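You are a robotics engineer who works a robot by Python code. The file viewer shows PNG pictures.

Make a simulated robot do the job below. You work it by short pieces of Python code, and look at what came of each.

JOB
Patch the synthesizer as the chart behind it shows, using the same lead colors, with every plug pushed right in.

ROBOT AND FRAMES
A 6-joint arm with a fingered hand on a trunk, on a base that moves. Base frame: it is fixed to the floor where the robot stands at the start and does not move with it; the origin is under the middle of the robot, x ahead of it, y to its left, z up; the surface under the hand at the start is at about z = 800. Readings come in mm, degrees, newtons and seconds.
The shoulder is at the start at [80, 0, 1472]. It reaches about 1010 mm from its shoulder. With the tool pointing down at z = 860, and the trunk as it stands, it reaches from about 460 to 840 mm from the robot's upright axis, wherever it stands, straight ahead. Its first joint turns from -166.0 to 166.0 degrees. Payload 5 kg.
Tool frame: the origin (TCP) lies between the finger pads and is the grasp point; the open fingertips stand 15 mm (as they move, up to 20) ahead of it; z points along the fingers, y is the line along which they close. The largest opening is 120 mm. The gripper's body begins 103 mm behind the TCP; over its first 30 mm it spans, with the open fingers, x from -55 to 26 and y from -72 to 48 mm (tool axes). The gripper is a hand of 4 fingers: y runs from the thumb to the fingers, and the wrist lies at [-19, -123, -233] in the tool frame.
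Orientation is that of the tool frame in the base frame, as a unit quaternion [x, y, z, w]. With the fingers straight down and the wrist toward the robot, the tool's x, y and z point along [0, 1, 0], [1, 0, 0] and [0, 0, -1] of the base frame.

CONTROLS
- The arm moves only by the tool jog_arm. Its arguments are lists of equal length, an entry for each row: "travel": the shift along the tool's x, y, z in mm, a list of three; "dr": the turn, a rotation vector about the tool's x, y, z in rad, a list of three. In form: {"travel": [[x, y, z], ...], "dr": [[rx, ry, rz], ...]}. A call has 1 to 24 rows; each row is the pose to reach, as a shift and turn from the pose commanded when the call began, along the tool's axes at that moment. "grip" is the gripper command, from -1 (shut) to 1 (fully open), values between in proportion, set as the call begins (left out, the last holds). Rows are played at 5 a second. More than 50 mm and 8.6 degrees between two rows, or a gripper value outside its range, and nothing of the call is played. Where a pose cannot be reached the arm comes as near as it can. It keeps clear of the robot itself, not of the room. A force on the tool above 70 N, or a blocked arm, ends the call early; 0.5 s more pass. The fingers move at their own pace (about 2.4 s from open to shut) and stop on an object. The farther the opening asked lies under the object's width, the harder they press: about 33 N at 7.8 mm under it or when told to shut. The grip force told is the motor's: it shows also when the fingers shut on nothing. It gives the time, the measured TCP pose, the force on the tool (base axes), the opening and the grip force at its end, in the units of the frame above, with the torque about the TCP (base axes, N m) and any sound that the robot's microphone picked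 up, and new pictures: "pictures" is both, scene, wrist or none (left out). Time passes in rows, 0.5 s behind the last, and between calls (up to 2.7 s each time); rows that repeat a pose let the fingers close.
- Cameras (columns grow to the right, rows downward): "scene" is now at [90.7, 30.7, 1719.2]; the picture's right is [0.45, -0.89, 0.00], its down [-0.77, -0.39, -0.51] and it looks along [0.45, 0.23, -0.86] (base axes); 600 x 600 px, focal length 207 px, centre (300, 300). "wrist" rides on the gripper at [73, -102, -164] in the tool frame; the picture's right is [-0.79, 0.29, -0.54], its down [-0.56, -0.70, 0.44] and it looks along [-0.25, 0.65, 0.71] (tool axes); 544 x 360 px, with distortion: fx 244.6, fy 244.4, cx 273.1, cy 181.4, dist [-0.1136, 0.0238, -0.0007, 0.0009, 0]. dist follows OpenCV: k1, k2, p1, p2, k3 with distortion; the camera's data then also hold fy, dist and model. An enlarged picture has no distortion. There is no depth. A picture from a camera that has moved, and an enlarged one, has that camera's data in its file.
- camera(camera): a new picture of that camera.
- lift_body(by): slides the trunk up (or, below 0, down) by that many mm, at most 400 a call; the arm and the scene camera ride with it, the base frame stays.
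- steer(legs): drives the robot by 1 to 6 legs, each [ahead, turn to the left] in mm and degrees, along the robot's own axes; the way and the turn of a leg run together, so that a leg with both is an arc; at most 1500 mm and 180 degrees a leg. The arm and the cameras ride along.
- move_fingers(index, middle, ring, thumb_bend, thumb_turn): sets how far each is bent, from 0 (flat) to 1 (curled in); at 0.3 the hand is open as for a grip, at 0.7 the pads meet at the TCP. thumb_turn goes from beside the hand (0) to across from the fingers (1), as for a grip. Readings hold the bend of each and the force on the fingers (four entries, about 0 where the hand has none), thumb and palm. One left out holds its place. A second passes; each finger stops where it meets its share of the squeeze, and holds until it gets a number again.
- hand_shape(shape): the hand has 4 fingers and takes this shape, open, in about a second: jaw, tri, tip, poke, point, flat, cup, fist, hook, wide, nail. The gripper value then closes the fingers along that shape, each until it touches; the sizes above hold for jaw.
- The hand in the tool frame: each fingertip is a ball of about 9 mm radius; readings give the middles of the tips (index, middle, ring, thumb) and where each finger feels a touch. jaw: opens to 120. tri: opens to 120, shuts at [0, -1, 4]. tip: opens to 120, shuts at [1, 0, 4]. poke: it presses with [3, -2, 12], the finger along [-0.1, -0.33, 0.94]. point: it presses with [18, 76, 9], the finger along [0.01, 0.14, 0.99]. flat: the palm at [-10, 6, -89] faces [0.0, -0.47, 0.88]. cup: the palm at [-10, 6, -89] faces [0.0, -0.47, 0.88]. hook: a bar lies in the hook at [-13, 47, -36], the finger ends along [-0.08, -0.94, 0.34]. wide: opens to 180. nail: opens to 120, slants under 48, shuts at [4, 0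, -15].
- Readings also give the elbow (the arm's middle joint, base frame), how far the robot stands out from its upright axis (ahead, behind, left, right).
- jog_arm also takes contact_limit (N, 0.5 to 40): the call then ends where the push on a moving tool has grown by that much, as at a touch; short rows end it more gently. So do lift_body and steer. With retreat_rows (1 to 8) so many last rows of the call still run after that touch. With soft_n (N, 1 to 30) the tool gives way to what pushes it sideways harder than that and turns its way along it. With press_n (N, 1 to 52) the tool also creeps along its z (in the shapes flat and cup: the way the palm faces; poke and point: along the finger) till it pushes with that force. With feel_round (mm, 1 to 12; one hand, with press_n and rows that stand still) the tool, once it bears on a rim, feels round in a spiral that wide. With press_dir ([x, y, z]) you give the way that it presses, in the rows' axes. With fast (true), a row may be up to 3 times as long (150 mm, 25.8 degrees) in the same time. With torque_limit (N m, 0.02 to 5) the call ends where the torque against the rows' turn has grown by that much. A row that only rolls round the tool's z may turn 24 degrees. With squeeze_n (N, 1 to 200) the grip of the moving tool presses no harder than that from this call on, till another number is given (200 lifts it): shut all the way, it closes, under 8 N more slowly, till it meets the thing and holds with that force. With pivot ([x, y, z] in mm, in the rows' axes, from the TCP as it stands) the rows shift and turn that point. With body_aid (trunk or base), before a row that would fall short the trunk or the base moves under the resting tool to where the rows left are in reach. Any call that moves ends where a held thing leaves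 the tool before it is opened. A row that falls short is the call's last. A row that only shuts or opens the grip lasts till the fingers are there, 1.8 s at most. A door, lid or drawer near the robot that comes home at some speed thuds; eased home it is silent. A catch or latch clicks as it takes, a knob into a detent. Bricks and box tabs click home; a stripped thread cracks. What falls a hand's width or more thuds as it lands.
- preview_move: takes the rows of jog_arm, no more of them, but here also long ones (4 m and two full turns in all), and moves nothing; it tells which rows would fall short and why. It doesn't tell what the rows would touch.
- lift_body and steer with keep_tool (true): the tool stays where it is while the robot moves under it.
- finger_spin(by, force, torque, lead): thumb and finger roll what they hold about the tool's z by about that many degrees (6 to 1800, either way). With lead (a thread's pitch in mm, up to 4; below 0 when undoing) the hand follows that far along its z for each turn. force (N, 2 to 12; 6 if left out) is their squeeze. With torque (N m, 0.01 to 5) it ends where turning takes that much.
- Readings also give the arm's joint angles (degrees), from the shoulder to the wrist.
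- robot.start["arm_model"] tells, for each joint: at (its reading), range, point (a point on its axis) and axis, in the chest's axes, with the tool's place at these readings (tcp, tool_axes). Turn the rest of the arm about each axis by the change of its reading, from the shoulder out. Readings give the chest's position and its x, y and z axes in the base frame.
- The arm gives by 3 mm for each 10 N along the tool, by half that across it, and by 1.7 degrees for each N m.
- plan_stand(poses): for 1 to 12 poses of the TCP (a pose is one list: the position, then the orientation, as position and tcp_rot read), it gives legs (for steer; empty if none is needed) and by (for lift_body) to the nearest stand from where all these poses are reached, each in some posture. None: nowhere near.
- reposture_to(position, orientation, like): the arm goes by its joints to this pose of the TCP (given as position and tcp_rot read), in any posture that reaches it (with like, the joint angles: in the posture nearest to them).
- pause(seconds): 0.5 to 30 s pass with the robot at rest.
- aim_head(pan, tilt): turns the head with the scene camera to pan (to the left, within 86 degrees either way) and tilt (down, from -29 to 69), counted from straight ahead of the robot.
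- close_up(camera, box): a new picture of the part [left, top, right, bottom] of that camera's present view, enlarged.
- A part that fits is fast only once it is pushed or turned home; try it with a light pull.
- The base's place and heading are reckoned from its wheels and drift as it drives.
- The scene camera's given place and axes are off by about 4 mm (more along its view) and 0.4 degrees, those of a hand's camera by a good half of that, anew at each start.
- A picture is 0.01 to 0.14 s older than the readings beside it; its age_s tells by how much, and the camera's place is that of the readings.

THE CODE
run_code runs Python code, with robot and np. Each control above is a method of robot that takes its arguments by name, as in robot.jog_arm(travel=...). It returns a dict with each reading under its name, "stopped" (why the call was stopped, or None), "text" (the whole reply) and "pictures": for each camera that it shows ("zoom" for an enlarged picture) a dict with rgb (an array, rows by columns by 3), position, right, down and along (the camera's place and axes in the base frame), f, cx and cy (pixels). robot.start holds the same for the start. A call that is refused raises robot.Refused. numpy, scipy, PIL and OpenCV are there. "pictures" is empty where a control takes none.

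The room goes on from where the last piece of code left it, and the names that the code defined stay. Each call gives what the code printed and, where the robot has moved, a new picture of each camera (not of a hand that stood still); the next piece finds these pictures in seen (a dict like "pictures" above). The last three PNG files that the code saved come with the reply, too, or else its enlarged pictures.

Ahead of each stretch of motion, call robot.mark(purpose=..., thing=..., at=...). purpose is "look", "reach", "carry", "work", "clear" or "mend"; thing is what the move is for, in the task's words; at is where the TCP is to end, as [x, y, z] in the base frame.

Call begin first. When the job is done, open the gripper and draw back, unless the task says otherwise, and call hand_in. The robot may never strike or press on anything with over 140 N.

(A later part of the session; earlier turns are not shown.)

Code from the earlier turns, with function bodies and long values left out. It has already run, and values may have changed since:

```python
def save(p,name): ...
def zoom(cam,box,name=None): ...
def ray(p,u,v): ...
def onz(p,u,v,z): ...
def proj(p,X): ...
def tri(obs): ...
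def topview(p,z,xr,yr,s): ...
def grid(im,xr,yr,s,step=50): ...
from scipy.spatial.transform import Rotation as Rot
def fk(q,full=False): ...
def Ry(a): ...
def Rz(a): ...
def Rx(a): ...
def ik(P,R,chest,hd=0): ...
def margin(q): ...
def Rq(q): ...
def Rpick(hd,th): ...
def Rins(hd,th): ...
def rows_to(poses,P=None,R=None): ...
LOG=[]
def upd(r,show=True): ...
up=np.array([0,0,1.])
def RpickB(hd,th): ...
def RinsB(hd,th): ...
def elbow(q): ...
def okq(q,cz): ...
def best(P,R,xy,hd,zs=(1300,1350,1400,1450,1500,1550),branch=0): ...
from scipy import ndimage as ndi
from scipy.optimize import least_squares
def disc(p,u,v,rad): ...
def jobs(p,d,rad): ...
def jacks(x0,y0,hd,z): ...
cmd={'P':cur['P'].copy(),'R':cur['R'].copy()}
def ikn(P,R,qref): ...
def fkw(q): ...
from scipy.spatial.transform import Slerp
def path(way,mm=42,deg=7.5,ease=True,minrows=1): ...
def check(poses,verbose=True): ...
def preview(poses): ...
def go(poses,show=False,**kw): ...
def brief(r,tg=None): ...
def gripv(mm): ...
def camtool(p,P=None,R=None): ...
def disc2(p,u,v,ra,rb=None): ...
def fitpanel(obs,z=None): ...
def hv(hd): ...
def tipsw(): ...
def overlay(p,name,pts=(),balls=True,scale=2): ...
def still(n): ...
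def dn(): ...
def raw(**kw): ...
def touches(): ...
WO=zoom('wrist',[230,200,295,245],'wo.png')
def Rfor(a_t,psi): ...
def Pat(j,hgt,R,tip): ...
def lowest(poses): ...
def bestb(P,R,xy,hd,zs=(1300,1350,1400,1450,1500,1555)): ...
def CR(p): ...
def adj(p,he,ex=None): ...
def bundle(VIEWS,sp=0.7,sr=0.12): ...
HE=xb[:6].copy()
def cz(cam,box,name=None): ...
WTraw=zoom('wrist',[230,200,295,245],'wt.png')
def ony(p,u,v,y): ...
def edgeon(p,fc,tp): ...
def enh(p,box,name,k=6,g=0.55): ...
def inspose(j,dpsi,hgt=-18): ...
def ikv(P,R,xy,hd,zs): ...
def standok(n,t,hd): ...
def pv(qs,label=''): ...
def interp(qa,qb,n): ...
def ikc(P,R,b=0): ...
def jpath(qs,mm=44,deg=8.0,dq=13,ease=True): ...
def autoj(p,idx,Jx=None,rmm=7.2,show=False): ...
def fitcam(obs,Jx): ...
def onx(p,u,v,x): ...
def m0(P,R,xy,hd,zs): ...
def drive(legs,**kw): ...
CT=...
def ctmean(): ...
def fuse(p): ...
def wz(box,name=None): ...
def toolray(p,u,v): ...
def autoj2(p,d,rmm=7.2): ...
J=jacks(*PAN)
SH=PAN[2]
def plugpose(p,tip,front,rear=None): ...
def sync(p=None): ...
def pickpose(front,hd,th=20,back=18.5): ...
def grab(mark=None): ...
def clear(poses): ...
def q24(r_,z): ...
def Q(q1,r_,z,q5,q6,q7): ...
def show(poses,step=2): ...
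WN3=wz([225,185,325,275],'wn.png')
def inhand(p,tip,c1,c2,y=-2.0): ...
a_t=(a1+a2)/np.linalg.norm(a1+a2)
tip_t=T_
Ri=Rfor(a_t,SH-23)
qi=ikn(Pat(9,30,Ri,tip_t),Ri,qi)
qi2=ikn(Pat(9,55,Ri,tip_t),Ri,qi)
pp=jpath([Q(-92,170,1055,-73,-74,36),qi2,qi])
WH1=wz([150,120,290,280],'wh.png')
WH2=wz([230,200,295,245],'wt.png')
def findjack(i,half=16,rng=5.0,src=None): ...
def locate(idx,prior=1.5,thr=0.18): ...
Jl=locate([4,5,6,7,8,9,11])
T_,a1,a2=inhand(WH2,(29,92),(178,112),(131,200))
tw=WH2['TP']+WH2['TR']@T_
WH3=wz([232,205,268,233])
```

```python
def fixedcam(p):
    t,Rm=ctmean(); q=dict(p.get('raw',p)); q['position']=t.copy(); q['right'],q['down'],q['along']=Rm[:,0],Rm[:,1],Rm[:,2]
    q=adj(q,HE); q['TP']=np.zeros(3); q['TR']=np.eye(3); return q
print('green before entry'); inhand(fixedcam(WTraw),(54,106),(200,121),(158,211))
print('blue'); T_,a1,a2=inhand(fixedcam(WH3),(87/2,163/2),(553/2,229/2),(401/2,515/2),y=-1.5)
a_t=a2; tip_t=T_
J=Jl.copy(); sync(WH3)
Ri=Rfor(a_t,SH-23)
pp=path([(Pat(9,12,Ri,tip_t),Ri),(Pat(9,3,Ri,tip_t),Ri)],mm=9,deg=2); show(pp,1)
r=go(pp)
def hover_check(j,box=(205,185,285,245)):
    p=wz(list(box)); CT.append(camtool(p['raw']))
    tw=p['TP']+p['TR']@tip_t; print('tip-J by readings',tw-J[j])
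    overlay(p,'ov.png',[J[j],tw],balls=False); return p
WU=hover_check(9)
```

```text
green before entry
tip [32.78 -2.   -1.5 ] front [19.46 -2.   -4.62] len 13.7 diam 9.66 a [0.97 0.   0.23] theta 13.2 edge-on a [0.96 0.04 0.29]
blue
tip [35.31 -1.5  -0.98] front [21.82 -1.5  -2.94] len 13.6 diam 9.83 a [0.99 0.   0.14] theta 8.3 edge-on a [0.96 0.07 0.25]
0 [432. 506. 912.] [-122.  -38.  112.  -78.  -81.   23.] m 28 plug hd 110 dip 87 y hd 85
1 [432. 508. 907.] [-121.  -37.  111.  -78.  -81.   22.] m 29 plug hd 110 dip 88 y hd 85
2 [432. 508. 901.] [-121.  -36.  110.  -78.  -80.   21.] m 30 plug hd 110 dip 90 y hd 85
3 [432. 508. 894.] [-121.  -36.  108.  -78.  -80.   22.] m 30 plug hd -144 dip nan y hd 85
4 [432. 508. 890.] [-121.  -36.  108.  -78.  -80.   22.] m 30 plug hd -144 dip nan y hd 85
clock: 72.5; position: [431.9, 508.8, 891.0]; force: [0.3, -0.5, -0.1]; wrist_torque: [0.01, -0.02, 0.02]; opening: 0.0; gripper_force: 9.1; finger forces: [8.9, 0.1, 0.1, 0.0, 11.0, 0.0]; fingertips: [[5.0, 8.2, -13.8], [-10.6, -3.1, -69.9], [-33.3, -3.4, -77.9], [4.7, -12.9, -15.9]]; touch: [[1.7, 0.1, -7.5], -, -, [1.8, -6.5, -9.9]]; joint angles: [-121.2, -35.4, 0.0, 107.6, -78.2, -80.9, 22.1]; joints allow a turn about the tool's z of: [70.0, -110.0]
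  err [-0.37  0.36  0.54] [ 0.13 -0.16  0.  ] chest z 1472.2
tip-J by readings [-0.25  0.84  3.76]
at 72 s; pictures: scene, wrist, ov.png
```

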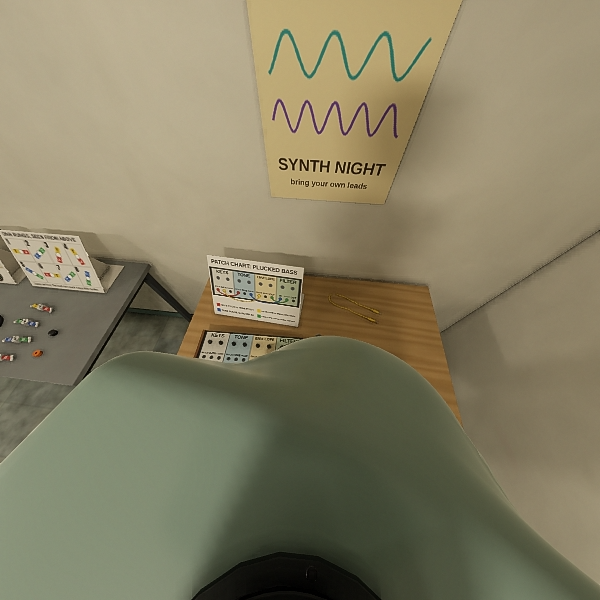

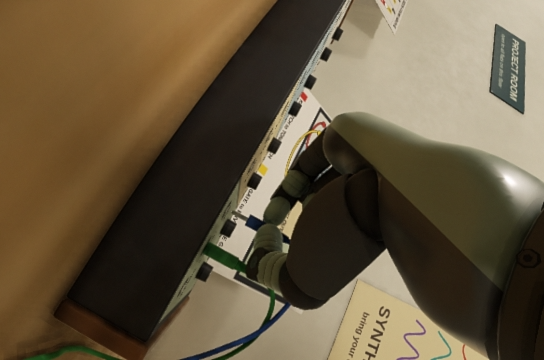

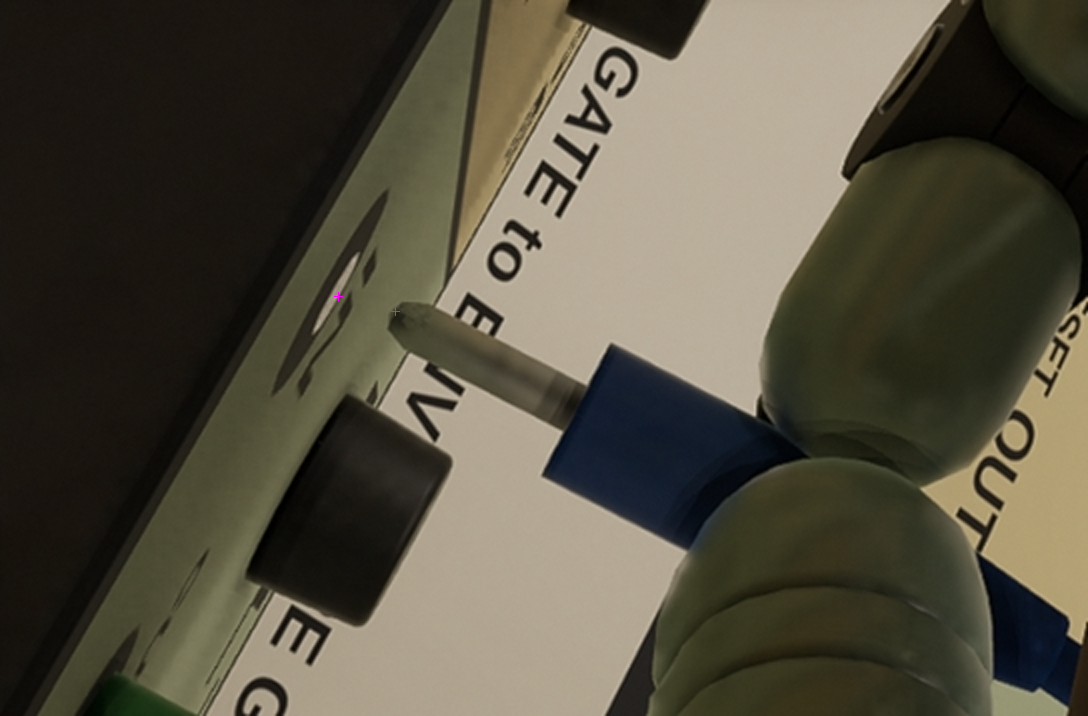

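```python
robot.mark(purpose='work',thing='blue plug into FILTER IN',at=[float(v) for v in Pat(9,-14,Ri,tip_t)])
P1=cmd['P']+np.array([0.2,-0.7,0]); R1=cmd['R'].copy()
r=go([(P1-[0,0,k],R1) for k in (1.5,3,4.5,6,7.5,9,10.5)],contact_limit=3)
WV=wz([215,190,295,245],'wv.png'); print(WV['TP']+WV['TR']@tip_t-J[9])
```

```text
clock: 74.0; position: [430.5, 508.0, 887.6]; force: [-0.5, -0.2, -0.2]; wrist_torque: [0.02, 0.05, -0.04]; opening: 0.0; gripper_force: 13.1; finger forces: [11.9, 0.0, 0.1, 0.1, 13.1, 0.1]; fingertips: [[5.0, 8.2, -13.8], [-10.6, -3.1, -69.9], [-33.3, -3.4, -77.9], [2.6, -13.5, -15.8]]; touch: [[1.2, 1.8, -7.1], -, -, [0.1, -7.2, -8.4]]; joint angles: [-121.6, -35.2, 0.0, 106.8, -78.1, -81.1, 22.8]; joints allow a turn about the tool's z of: [70.0, -110.0]; stopped in row 5: the force on the tool changed by as much as was asked; the commanded pose now lies on the row's line, as far along as the tool got
  err [-1.97  0.26  7.64] [ 0.27 -0.01 -0.18] chest z 1472.2
[-1.92 -0.22 -0.39]
at 74 s; pictures: scene, wrist, wv.png
```

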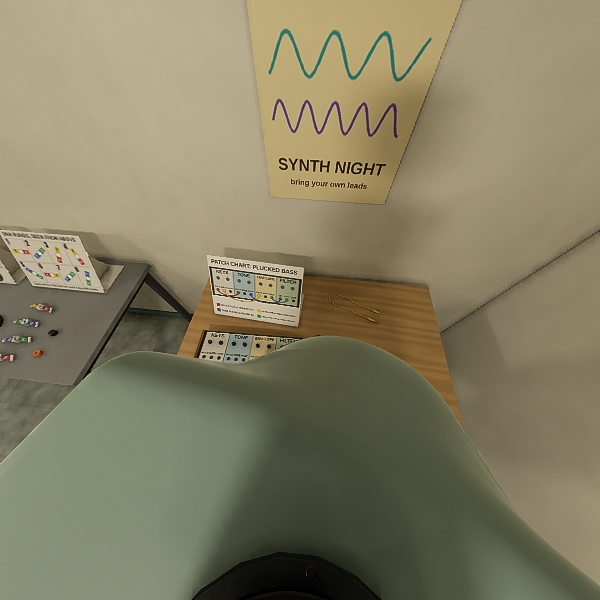

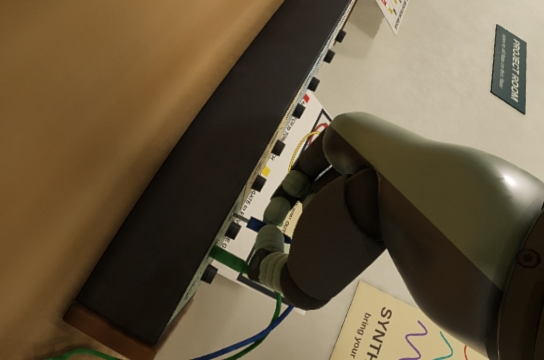

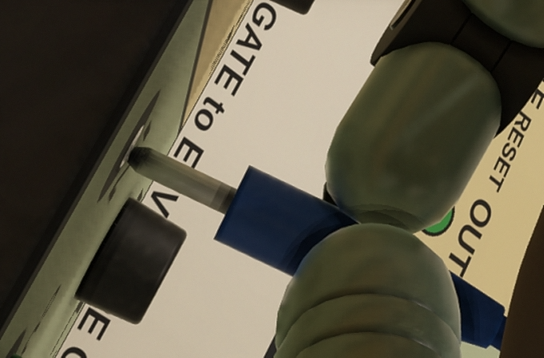

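```python
WV=wz([220,200,250,222]); enh(WV,[0,0,544,358],'e2.png',2,0.5)
Jl=locate([5,6,7,8,11]); print(WV['TP']+WV['TR']@tip_t-Jl[9]); print(proj(WV,Jl[9])*2)
```

```text
5 score 0.59 off mm [3.81 2.19]
6 score 0.39 off mm [ 0.85 -0.19]
7 score 0.31 off mm [ 0.84 -0.24]
8 score 0.09 off mm [-0.99 -3.11]
11 score 0.20 off mm [0.18 0.51]
fit [-2.81  2.02  0.44  0.53  0.14 -0.78] cost 1448.2 res [-16.88 -10.84  10.92   7.75   9.     4.92  -4.47  -2.69]
[-0.17  0.04 -1.15]
[492.06 389.84]
at 74 s; pictures: e2.png
```

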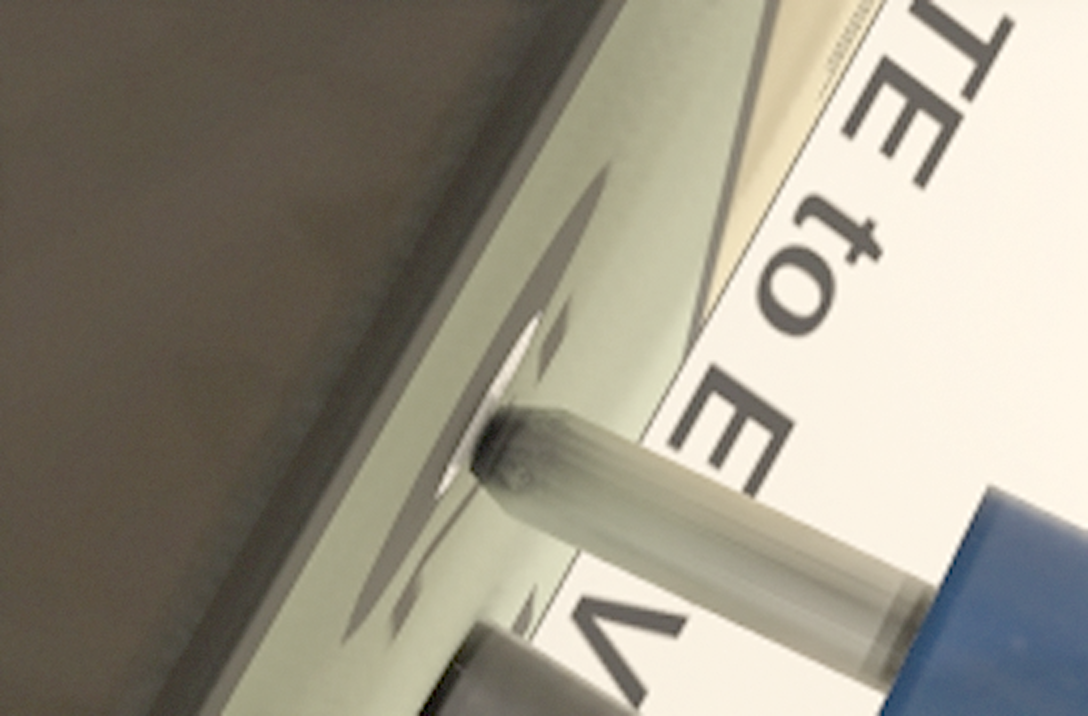

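```python
def width(p,c1,c2,tip,smax=0.55,show=None):
    """angular width of the plug body, from its two silhouette edges near the front"""
    im=np.asarray(p['rgb']).astype('float32'); c1=np.array(c1,float); c2=np.array(c2,float); fc=(c1+c2)/2; w=np.linalg.norm(c2-c1)
    ax=fc-np.array(tip,float); ax/=np.linalg.norm(ax); nn=np.array([-ax[1],ax[0]]); nn*=np.sign(nn@(c2-c1)); out=[]; L=[]
    for c,sg in ((c1,-1),(c2,1)):
        pts=[]
        for s in np.linspace(0.06,smax,25)*w:
            t=np.arange(-5,5.01,0.125); xy=c+ax*s+np.outer(t*sg,nn)
            pr=np.stack([ndi.map_coordinates(im[...,k],[xy[:,1]-.5,xy[:,0]-.5],order=1) for k in range(3)],1)
            a,b=pr[:10].mean(0),pr[-10:].mean(0); d=b-a
            if d@d<900: continue
            fr=(pr-a)@d/(d@d); i=np.argmax(fr>0.5); 
            if i==0: continue
            te=t[i-1]+0.125*(0.5-fr[i-1])/(fr[i]-fr[i-1]); pts.append((s,te))
        pts=np.array(pts); k=np.polyfit(pts[:,0],pts[:,1],1); res_=pts[:,1]-np.polyval(k,pts[:,0]); g=np.abs(res_)<max(0.3,np.median(np.abs(res_))*2); k=np.polyfit(pts[g,0],pts[g,1],1)
        s0=0.25*w; out.append(c+ax*s0+nn*sg*np.polyval(k,s0)); L.append((len(pts),round(float(np.std(res_[g])),2),round(float(np.degrees(k[0]*sg)),1)))
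    o,e1=toolray(p,*out[0]); _,e2=toolray(p,*out[1]); ang=np.arccos(e1@e2); m=(e1+e2)/np.linalg.norm(e1+e2)
    return ang,o,m,L
def rep(name,p,c1,c2,tip,smax=0.55):
    ang,o,m,L=width(p,c1,c2,tip,smax); D=(-2-o[1])/m[1]; print(name,'diam if y=-2: %.3f'%(ang*D),'D %.1f'%D,L); return ang,o,m
rep('green WT',fixedcam(WTraw),(200,121),(158,211),(54,106),0.5)
rep('green WO',fixedcam(WO),(203,127),(163,215),(56,115),0.5)
rep('blue WH2',fixedcam(WH2),(178,112),(131,200),(29,92),0.6)
rep('blue WH3',fixedcam(WH3),(553/2,229/2),(401/2,515/2),(87/2,163/2),0.6)
WB2=wz([230,200,295,245],'wt.png')
```

```text
green WT diam if y=-2: 9.767 D 192.5 [(25, 0.05, 0.3), (25, 0.07, 0.1)]
green WO diam if y=-2: 9.588 D 193.0 [(25, 0.09, 0.1), (25, 0.08, -0.0)]
blue WH2 diam if y=-2: 9.673 D 192.9 [(14, 0.17, 0.6), (15, 0.28, -1.9)]
blue WH3 diam if y=-2: 9.846 D 192.8 [(25, 0.8, 2.2), (21, 1.04, -2.4)]
at 74 s; pictures: wt.png
```

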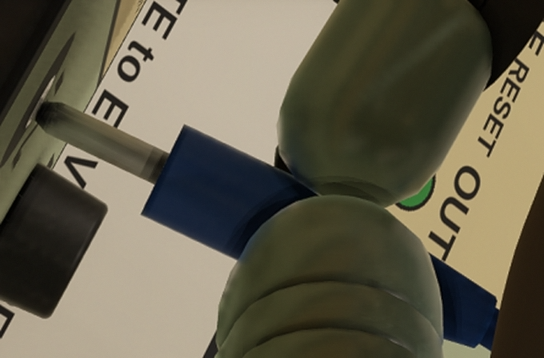

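```python
los=hv(SH-23+33); lft=hv(SH-23+123)
P1=cmd['P']+los*1.5+lft*0.85; R1=cmd['R'].copy()
r=go([(P1+[0,0,0.5],R1)]+[(P1-[0,0,k],R1) for k in (0,1.5,3,4.5,6,7.5)],contact_limit=3)
WV=wz([220,200,280,240]); enh(WV,[0,0,544,358],'e2.png',2,0.5); print(WV['TP']+WV['TR']@tip_t-J[9])
```

```text
clock: 75.5; position: [432.7, 510.5, 886.7]; force: [-0.1, 0.1, -0.1]; wrist_torque: [0.0, -0.02, 0.0]; opening: 0.1; gripper_force: 11.1; finger forces: [11.0, 0.0, 0.0, 0.0, 11.0, 0.0]; fingertips: [[5.1, 6.5, -14.6], [-10.6, -3.1, -69.9], [-33.3, -3.4, -77.9], [2.6, -13.5, -15.8]]; touch: [[1.0, 0.9, -8.5], -, -, [-0.1, -7.2, -9.8]]; joint angles: [-120.5, -35.1, 0.0, 106.7, -78.4, -80.1, 22.6]; joints allow a turn about the tool's z of: [70.0, -110.0]; stopped in row 4: the force on the tool changed by as much as was asked; the commanded pose now lies on the row's line, as far along as the tool got
  err [1.27 1.05 6.6 ] [0. 0. 0.] chest z 1472.2
[ 0.32  2.08 -0.06]
at 76 s; pictures: scene, wrist, e2.png
```

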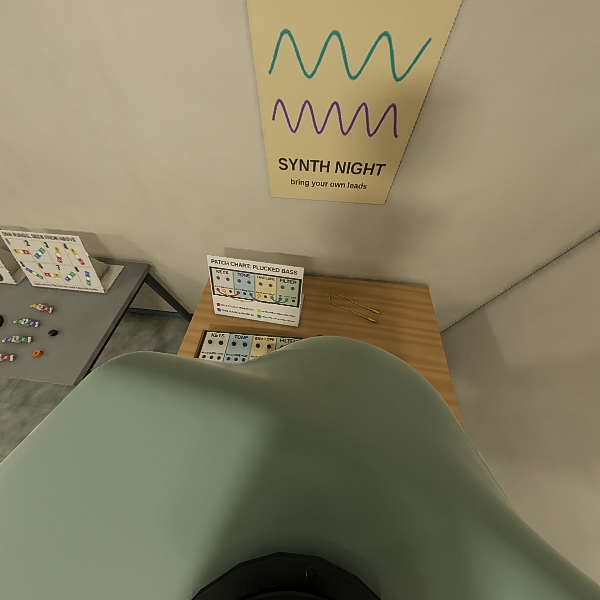

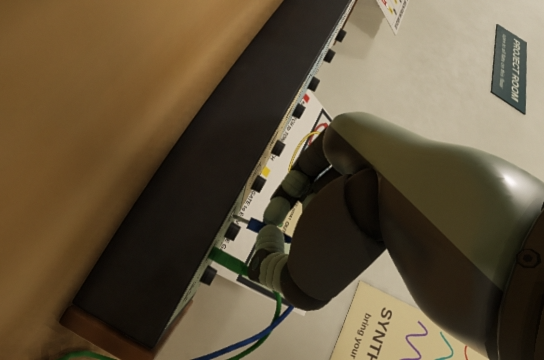

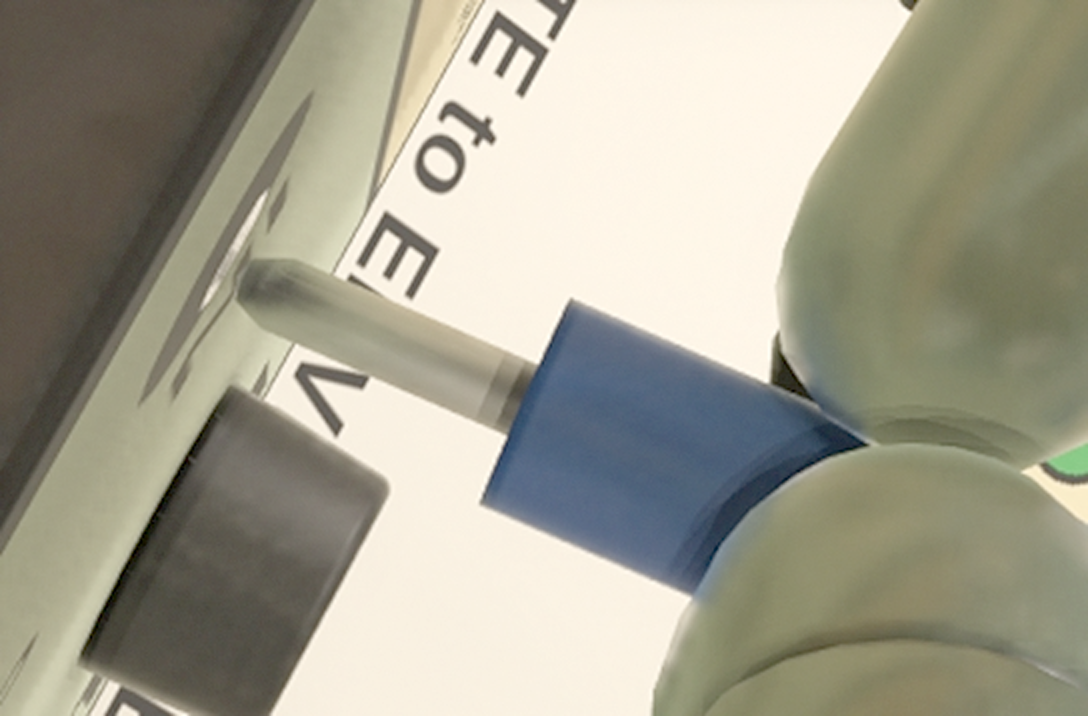

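```python
P1=cmd['P']-los*1.2+lft*0.9; R1=cmd['R'].copy()
r=go([(P1+[0,0,0.3],R1)])
WV0=wz([220,200,250,222]); enh(WV0,[0,0,544,358],'e1.png',2,0.5); print(WV0['TP']+WV0['TR']@tip_t-J[9])
r=raw(**still(5),press_n=2,press_dir=dn())
WV=wz([220,200,250,222]); enh(WV,[0,0,544,358],'e2.png',2,0.5); print(WV['TP']+WV['TR']@tip_t-J[9])
```

```text
clock: 76.3; position: [429.8, 510.2, 887.1]; force: [-0.5, 0.0, -0.1]; wrist_torque: [-0.01, 0.0, -0.01]; opening: 0.4; gripper_force: 8.9; finger forces: [8.6, 0.1, 0.0, 0.0, 9.6, 0.0]; fingertips: [[6.4, 7.3, -15.4], [-10.6, -3.1, -69.9], [-33.3, -3.4, -77.9], [2.6, -13.5, -15.8]]; touch: [[0.8, 1.2, -8.6], -, -, [0.4, -7.3, -8.6]]; joint angles: [-121.6, -35.0, 0.0, 106.8, -78.1, -81.2, 22.6]; joints allow a turn about the tool's z of: [70.0, -110.0]
  err [-1.42 -0.54  0.1 ] [0. 0. 0.] chest z 1472.2
[-2.52  2.14 -0.2 ]
clock: 77.8; position: [429.0, 510.3, 885.5]; force: [-0.4, -0.4, 1.0]; mean force: [-0.04, -0.21, 0.96]; wrist_torque: [-0.01, 0.04, 0.0]; opening: 0.2; gripper_force: 18.9; finger forces: [12.3, 0.0, 0.0, 0.0, 13.2, 0.0]; fingertips: [[6.4, 7.0, -14.6], [-10.6, -3.1, -69.9], [-33.3, -3.4, -77.9], [2.6, -13.5, -15.8]]; touch: [[0.7, 2.5, -6.7], -, -, [-0.4, -7.1, -7.6]]; joint angles: [-121.6, -34.8, 0.0, 106.5, -78.1, -81.1, 22.8]; joints allow a turn about the tool's z of: [70.0, -110.0]
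[-3.23  1.7  -1.53]
at 78 s; pictures: scene, wrist, e1.png, e2.png
```

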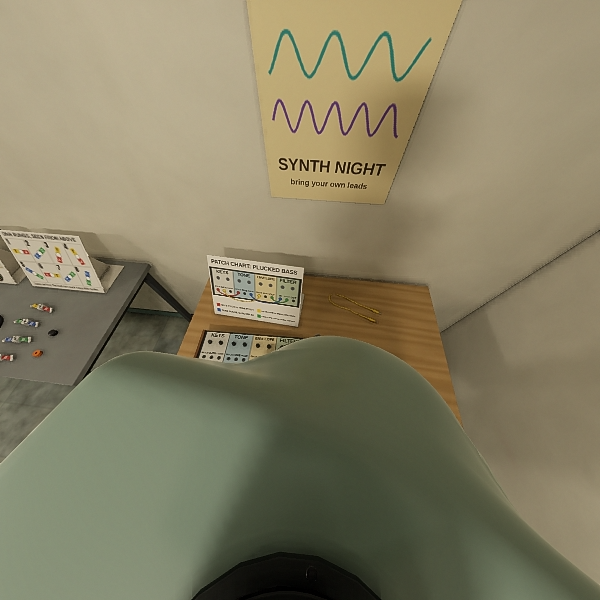

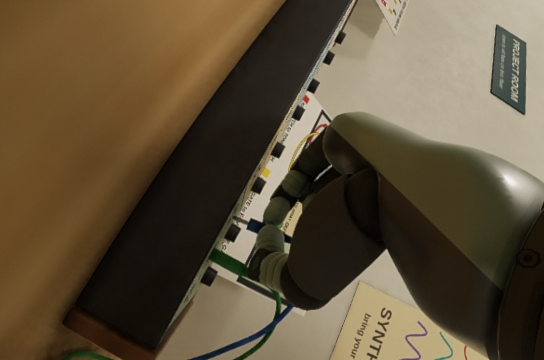

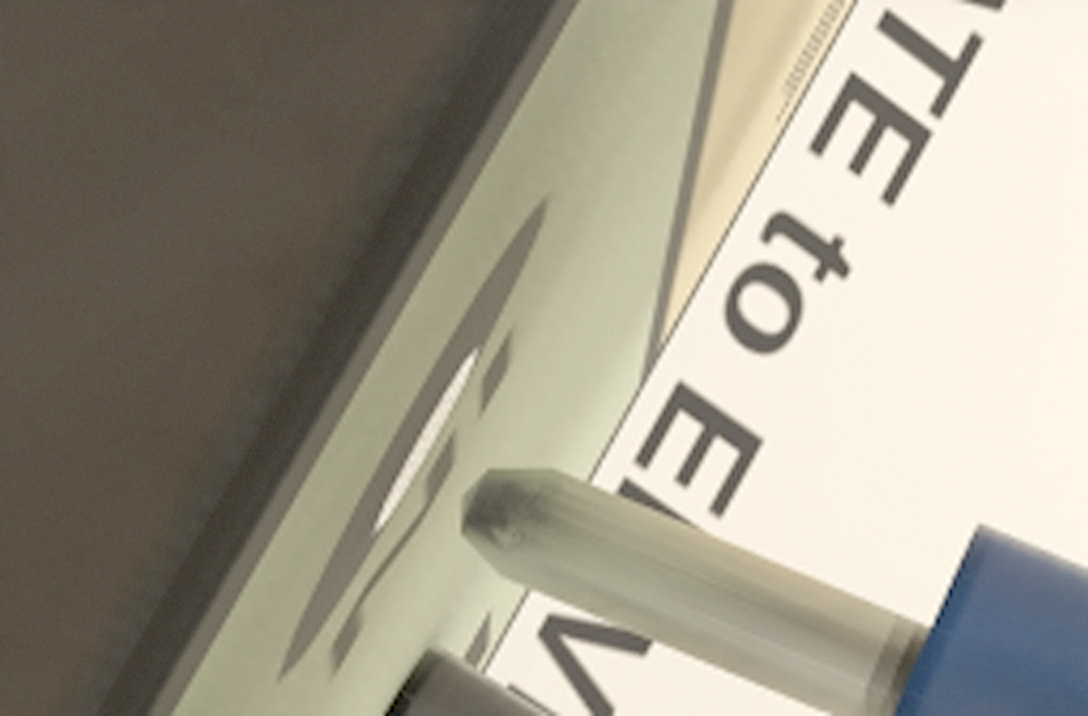

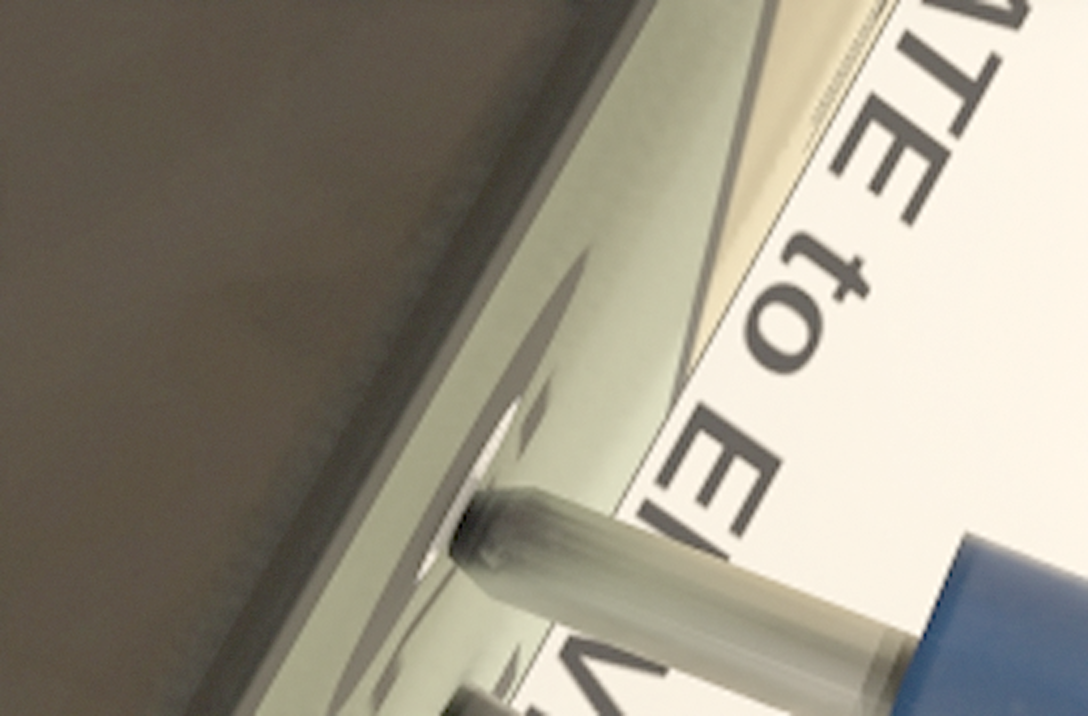

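```python
WB3=wz([228,200,296,246]); enh(WB3,[0,0,544,358],'e1.png',2,0.5)
print('tip px e2',ony(fixedcam(WV),460/2,524/2,-2),'e1',ony(fixedcam(WV0),472/2,502/2,-2),'WB2',ony(fixedcam(WB2),38,113,-2))
WK1=wz([225,125,295,195]); WK2=wz([165,245,225,315])
overlay(WK1,'ov1.png',list(J),balls=False); overlay(WK2,'ov2.png',list(J),balls=False)
```

```text
tip px e2 [31.74 -2.    5.43] e1 [32.04 -2.    4.01] WB2 [33.25 -2.    1.12]
at 78 s; pictures: e1.png, ov1.png, ov2.png
```

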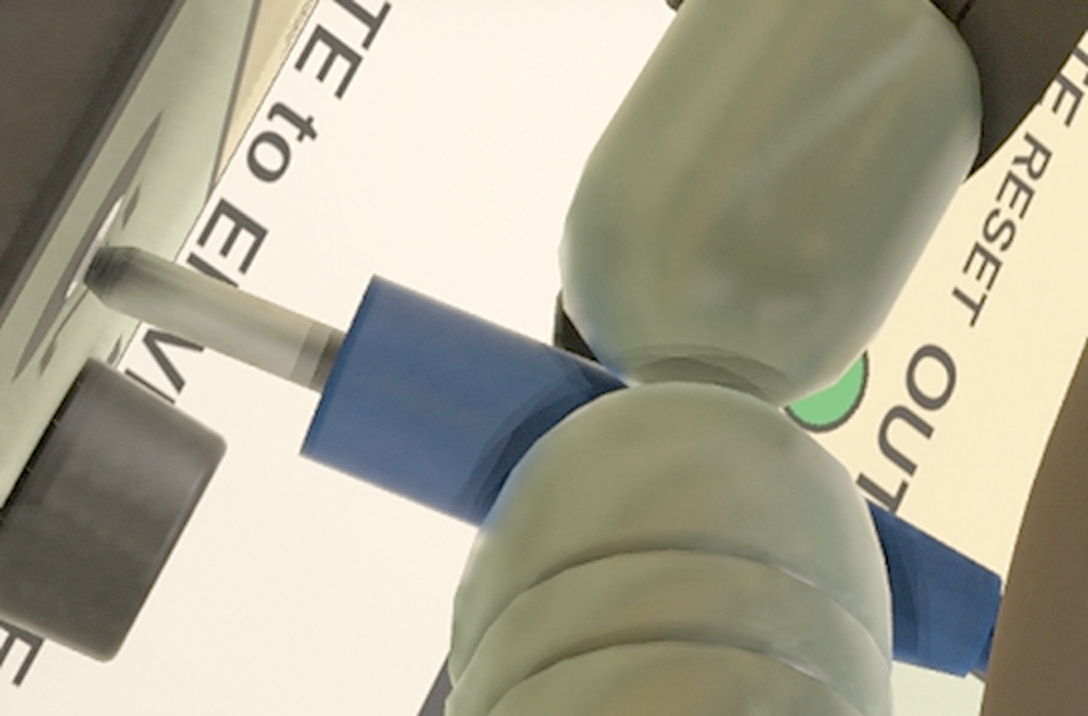

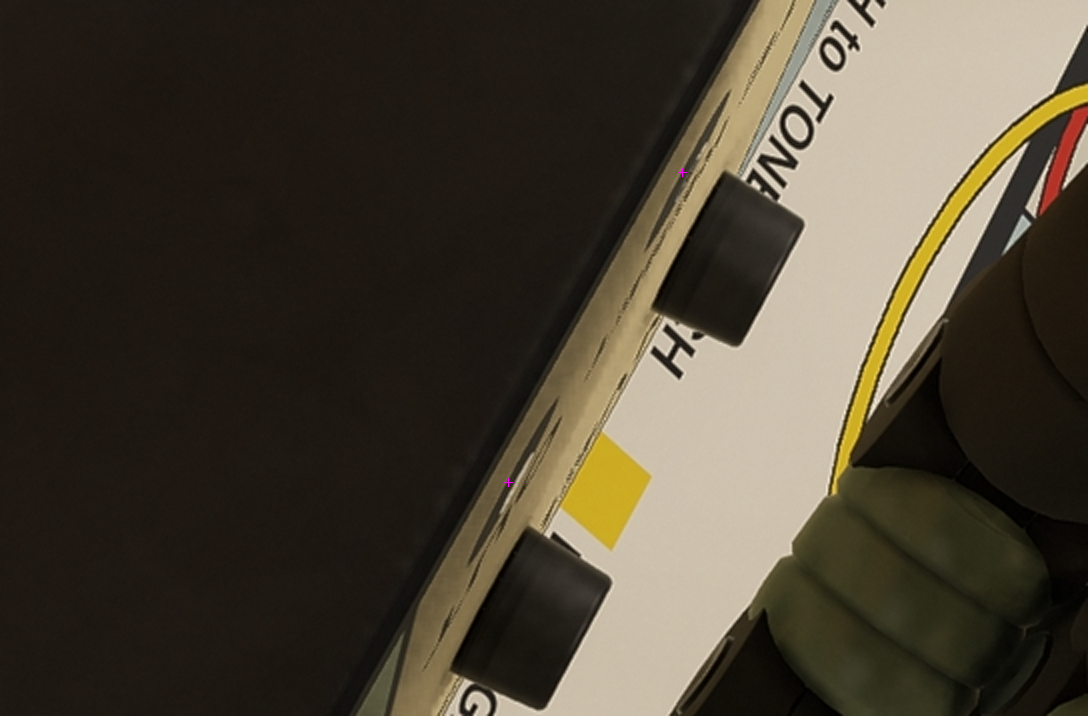

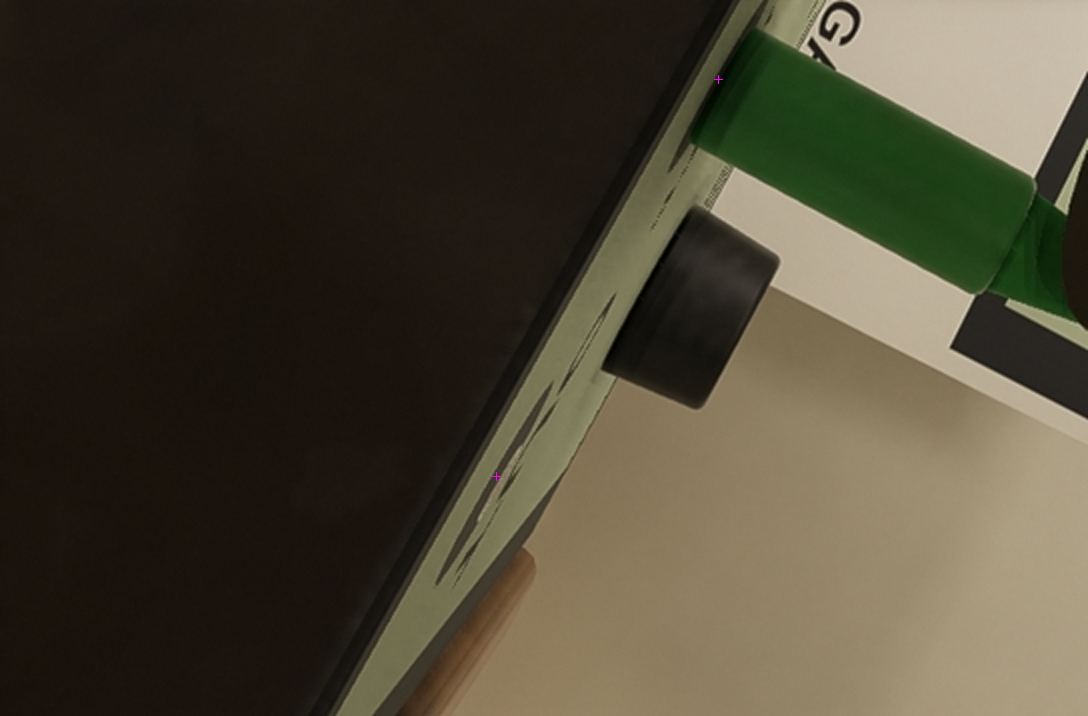

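```python
def findjack(i,half=16):
    p0=fuse(seen_w()); c=proj(p0,J[i])
    if not(half*1.5<c[0]<544-half*1.5 and half<c[1]<360-half): return None
    p=wz([int(c[0]-half*1.5),int(c[1]-half),int(c[0]+half*1.5),int(c[1]+half)])
    im=np.asarray(p['rgb']).astype('float32').mean(2)
    v=J[i]-p['position']; D=np.linalg.norm(v); f_=np.array([v[0],v[1],0]); f_/=np.linalg.norm(f_); s_=np.cross(up,f_)
    c0=proj(p,J[i]); gz=abs(v[2])/D
    def pts(r_,angs): return np.array([proj(p,J[i]+r_*(np.cos(t)*s_+np.sin(t)*f_)) for t in angs])-c0
    flat=gz<0.2
    an=np.radians(np.r_[np.linspace(-205,25,47)]) if flat else np.linspace(0,2*np.pi,72,endpoint=False)
    inn=np.concatenate([pts(r_,an) for r_ in (5.2,6.0,6.6)]); out=np.concatenate([pts(r_,an) for r_ in ((7.9,8.8,10) if flat else (7.7,8.3))])
    def sc(c):
        a=ndi.map_coordinates(im,[(inn[:,1]+c[1]-.5),(inn[:,0]+c[0]-.5)],order=1,mode='nearest'); b=ndi.map_coordinates(im,[(out[:,1]+c[1]-.5),(out[:,0]+c[0]-.5)],order=1,mode='nearest')
        return (b.mean()-a.mean()-0.3*a.std())/(np.percentile(im,70)+5)
    eu=proj(p,J[i]+s_)-c0; ev=np.array([-eu[1],eu[0]]); best_=c0
    for Ru,Rv,st in ((3.5,1.3 if flat else 3.5,0.15),(0.3,0.2,0.03)):
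        cand=[best_+a*eu+b*ev for a in np.arange(-Ru,Ru+1e-6,st*1.5) for b in np.arange(-Rv,Rv+1e-6,st)]; s=[sc(c) for c in cand]; best_=cand[int(np.argmax(s))]
    k=eu@eu
    return p,best_,max(s),np.array([(best_-c0)@eu/k,(best_-c0)@ev/k])
def seen_w(): return robot.camera(camera='wrist')['pictures']['wrist']
def locate(idx,prior=1.5,thr=0.08):
    obs=[]
    for i in idx:
        o=findjack(i)
        if o is None: continue
        print('  jack',i,'score %.2f'%o[2],'off (left,vert)',o[3])
        if o[2]>thr: obs.append((i,o[0],o[1]))
    def Jof(x):
        c=obs[0][1]['position']; Rr=Rot.from_rotvec(np.radians(x[3:])).as_matrix(); return (J-c)@Rr.T+c+x[:3]
    def f(x):
        Jx=Jof(x); e=list(x[:3]/np.array([prior,prior,0.8]))+list(x[3:]/np.array([0.12,0.12,0.15]))
        for i,p,c in obs: e+=list((proj(p,Jx[i])-c)/0.7)
        return np.array(e)
    s=least_squares(f,np.zeros(6),loss='soft_l1'); Jx=Jof(s.x); print('  fit',s.x,'cost %.1f'%s.cost,'res',s.fun[6:]*0.7)
    return Jx
Jl=locate([6,7,8,9,11]); print(Jl[9]-J[9])
def plugfit(p,tip,c1,c2,conv_deg,anchor):
    """direction from the picture, tilted conv_deg away from the camera; depth from the pinch point"""
    q=fixedcam(p); fc=(np.array(c1)+np.array(c2))/2; o,d1=toolray(q,*fc); _,d2=toolray(q,*tip)
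    ae=edgeon(q,fc,tip); a=ae*np.cos(np.radians(conv_deg))+d1*np.sin(np.radians(conv_deg))
    # the axis passes the anchor as near as it can
    best_=min(((np.linalg.norm(np.cross(o+d1*D-anchor,a)),D) for D in np.arange(180,210,0.05)))
    F_=o+d1*best_[1]; s=np.linalg.lstsq(np.column_stack([d2,-a]),F_-o,rcond=None)[0]; T=o+d2*s[0]
    print('a',a,'theta %.1f'%np.degrees(np.arctan2(a[2],a[0])),'tip',T,'front',F_,'tip len %.1f'%s[1],'pinch behind front %.1f'%((F_-anchor)@a),'miss %.1f'%best_[0])
    return T,a
def tmid(n=3):
    L=[l['touch'] for l in LOG if l.get('touch') and l['touch'][0] is not None and l['touch'][3] is not None][-n:]
    return np.mean([(np.array(t[0])+np.array(t[3]))/2 for t in L],0)
print(tmid())
T_,a_=plugfit(WB3,(89/2,266/2),(374/2,275/2),(301/2,453/2),4.3,tmid())
d=WB3['TP']+WB3['TR']@T_-Jl[9]; print('tip-J',d,'depth %.1f left %.1f'%(d@los,d@lft),'axis',WB3['TR']@a_)
```

```text
jack 6 score 0.47 off (left,vert) [0.39 0.39]
  jack 7 score 0.36 off (left,vert) [0.25 0.39]
  jack 8 score 0.28 off (left,vert) [0.16 0.36]
  jack 9 score 0.37 off (left,vert) [-0.06  0.27]
  jack 11 score 0.38 off (left,vert) [-0.24  0.18]
  fit [-0.57 -0.59  0.24  0.07  0.    0.07] cost 1.1 res [ 0.15  0.18 -0.11 -0.2  -0.44  0.17  0.36 -0.34  0.    0.16]
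[-0.67 -0.34  0.33]
[ 0.4  -2.83 -8.3 ]
a [0.92 0.01 0.38] theta 22.3 tip [31.66 -2.39  4.49] front [18.92 -2.54 -0.74] tip len 13.8 pinch behind front 20.0 miss 0.1
tip-J [3.62 0.67 0.34] depth 3.5 left -1.1 axis [ 0.13 -0.06 -0.99]
at 78 s; pictures: 203_zoom.png, 205_zoom.png, 207_zoom.png
```

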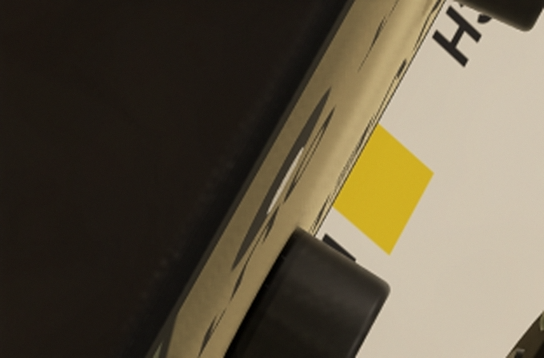

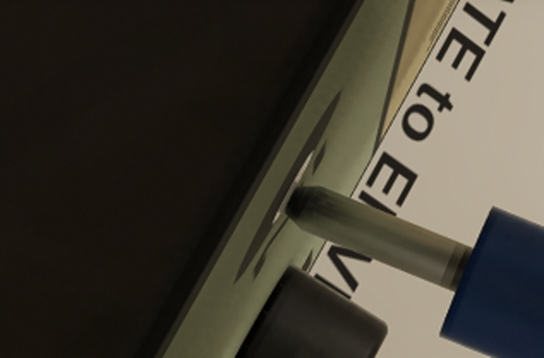

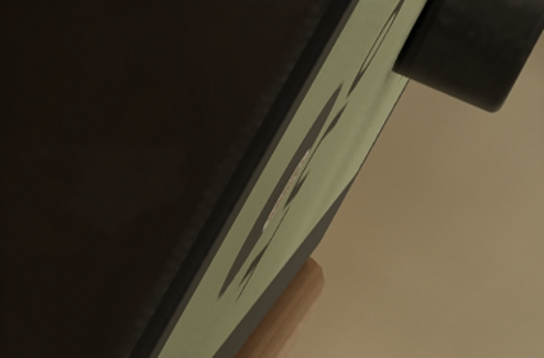

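```python
J=Jl.copy(); a_t=a_; tip_t=T_; sync(WB3)
Ri=Rfor(a_t,SH-23)
Pi=Pat(9,2.3,Ri,tip_t)+los*0.2
sl=Slerp([0,1],Rot.from_matrix([cmd['R'],Ri])); t0_=cmd['P']+cmd['R']@tip_t; t1_=Pi+Ri@tip_t
pp=[(cmd['P']+[0,0,2.5],cmd['R'])]+[(t0_+[0,0,2.5]+(t1_-t0_-[0,0,2.5])*s-sl(s).as_matrix()@tip_t,sl(s).as_matrix()) for s in (0.35,0.7,1)]
r=go(pp)
Jl=locate([6,7,8,9,11])
WB3=wz([228,200,296,246]); enh(WB3,[0,0,544,358],'e1.png',2,0.5); CT.append(camtool(WB3['raw']))
d=WB3['TP']+WB3['TR']@tip_t-Jl[9]; print('tip-J',d,'depth %.1f left %.1f'%(d@los,d@lft), proj(fixedcam(WB3),tip_t)*2)
```

```text
clock: 79.3; position: [431.1, 506.2, 886.8]; force: [-0.3, 0.1, 0.0]; wrist_torque: [0.01, 0.04, -0.01]; opening: 0.2; gripper_force: 9.5; finger forces: [8.3, 0.0, 0.1, 0.0, 8.9, 0.0]; fingertips: [[6.4, 7.0, -14.6], [-10.6, -3.1, -69.9], [-33.3, -3.4, -77.9], [3.4, -13.4, -16.7]]; touch: [[2.0, 1.2, -7.3], -, -, [-0.2, -7.8, -6.7]]; joint angles: [-116.9, -37.9, 0.0, 111.7, -75.1, -74.5, 25.6]; joints allow a turn about the tool's z of: [70.0, -120.0]
  err [ 1.5  -1.14 -0.54] [-0.24  0.02  0.04] chest z 1472.2
  jack 6 score 0.56 off (left,vert) [-1.19 -0.48]
  jack 7 score 0.47 off (left,vert) [-1.05 -0.39]
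  jack 8 score 0.44 off (left,vert) [-1.14 -0.33]
  jack 9 score 0.46 off (left,vert) [-1.05 -0.27]
  jack 11 score 0.49 off (left,vert) [-0.96 -0.12]
  fit [ 0.51 -0.48 -0.21 -0.09 -0.01 -0.11] cost 2.1 res [ 0.53 -0.3  -0.5   0.89 -0.04 -0.51  0.06  0.21 -0.   -0.08]
tip-J [ 1.01 -0.34  1.67] depth 0.7 left -0.8 [ 90.22 266.43]
at 79 s; pictures: scene, wrist, e1.png
```

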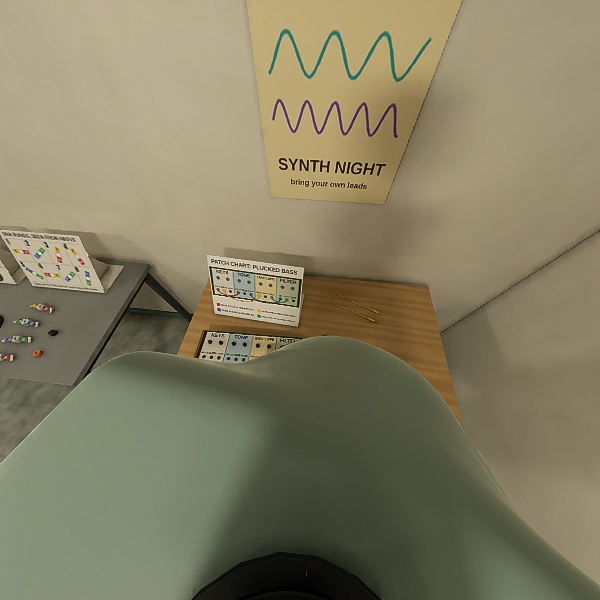

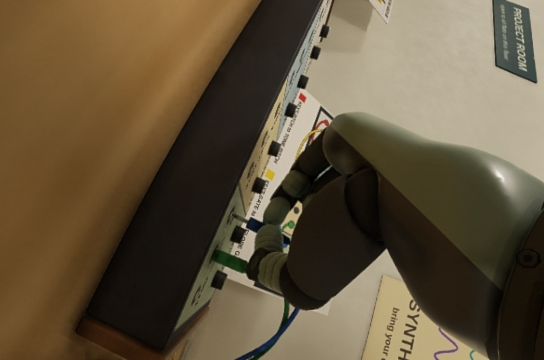

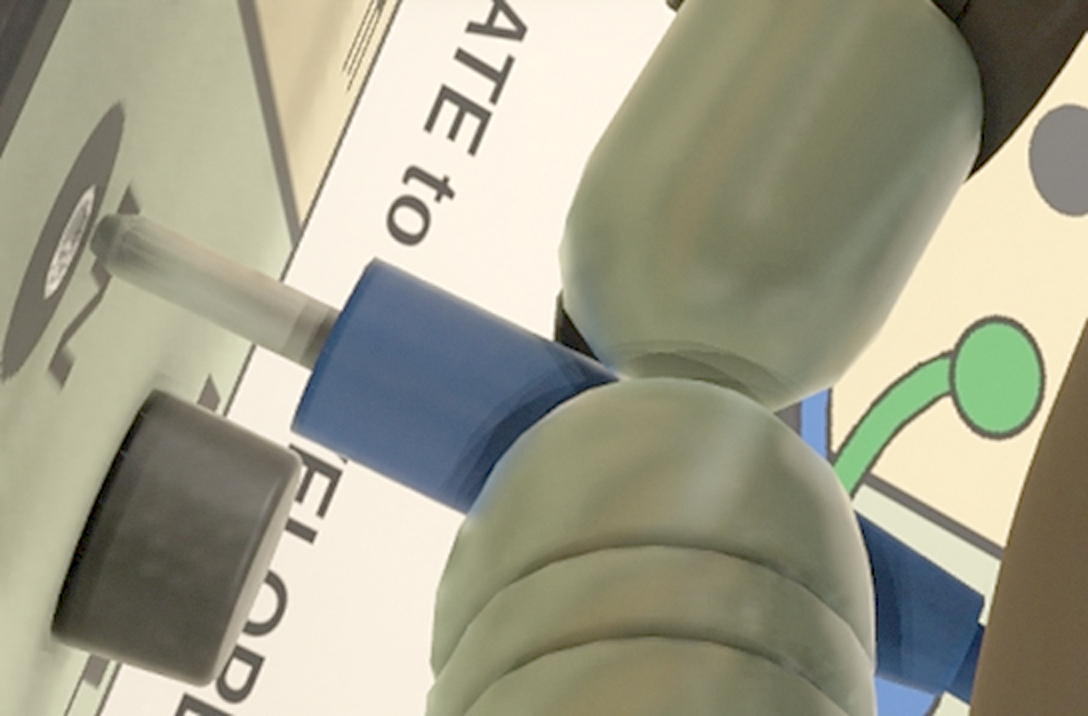

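```python
T_,a_=plugfit(WB3,(95/2,232/2),(374/2,258/2),(293/2,428/2),4.3,tmid())
d=WB3['TP']+WB3['TR']@T_-Jl[9]; print('tip-J',d,'depth %.1f left %.1f'%(d@los,d@lft),'axis',WB3['TR']@a_)
```

```text
a [0.93 0.06 0.35] theta 20.5 tip [32.31 -0.7   4.23] front [19.57 -1.52 -0.53] tip len 13.6 pinch behind front 20.3 miss 0.2
tip-J [0.68 1.39 1.15] depth 1.2 left 0.9 axis [-0.03  0.05 -1.  ]
at 79 s; pictures: none, as the robot has not moved
```

```python
J=Jl.copy(); a_t=a_; tip_t=T_
r=go([(cmd['P']-los*1.0-lft*0.8,cmd['R'])])
def look(j,idx):
    global Jl,WB3
    Jl=locate(idx); WB3=wz([228,200,296,246]); enh(WB3,[0,0,544,358],'e1.png',2,0.5); CT.append(camtool(WB3['raw']))
    d=WB3['TP']+WB3['TR']@tip_t-Jl[j]; print('tip-J',d,'depth %.1f left %.1f'%(d@los,d@lft),'tip expected at px',proj(fixedcam(WB3),tip_t)*2)
look(9,[6,7,8,11])
```

```text
clock: 79.7; position: [428.5, 507.2, 887.5]; force: [-0.1, -0.5, 0.1]; wrist_torque: [0.0, 0.0, 0.03]; opening: 0.2; gripper_force: 8.7; finger forces: [8.3, 0.1, 0.0, 0.0, 9.0, 0.0]; fingertips: [[6.4, 7.0, -14.6], [-10.6, -3.1, -69.9], [-33.3, -3.4, -77.9], [3.4, -13.4, -16.7]]; touch: [[1.3, 0.9, -6.4], -, -, [-0.1, -8.2, -7.2]]; joint angles: [-117.6, -37.9, 0.0, 111.6, -75.1, -75.1, 25.7]; joints allow a turn about the tool's z of: [70.0, -120.0]
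  err [-0.58  1.04  0.16] [-0.21  0.02  0.2 ] chest z 1472.2
  jack 6 score 0.57 off (left,vert) [2.28 0.51]
  jack 7 score 0.49 off (left,vert) [2.19 0.51]
  jack 8 score 0.46 off (left,vert) [2.1  0.51]
  jack 11 score 0.49 off (left,vert) [1.47 0.36]
  fit [-1.7   0.99  0.53 -0.02 -0.04  0.09] cost 1.2 res [ 0.09  0.16  0.09 -0.1  -0.24 -0.04  0.03  0.01]
tip-J [0.07 1.29 1.06] depth 0.7 left 1.1 tip expected at px [ 96.38 232.7 ]
at 80 s; pictures: scene, wrist, e1.png
```

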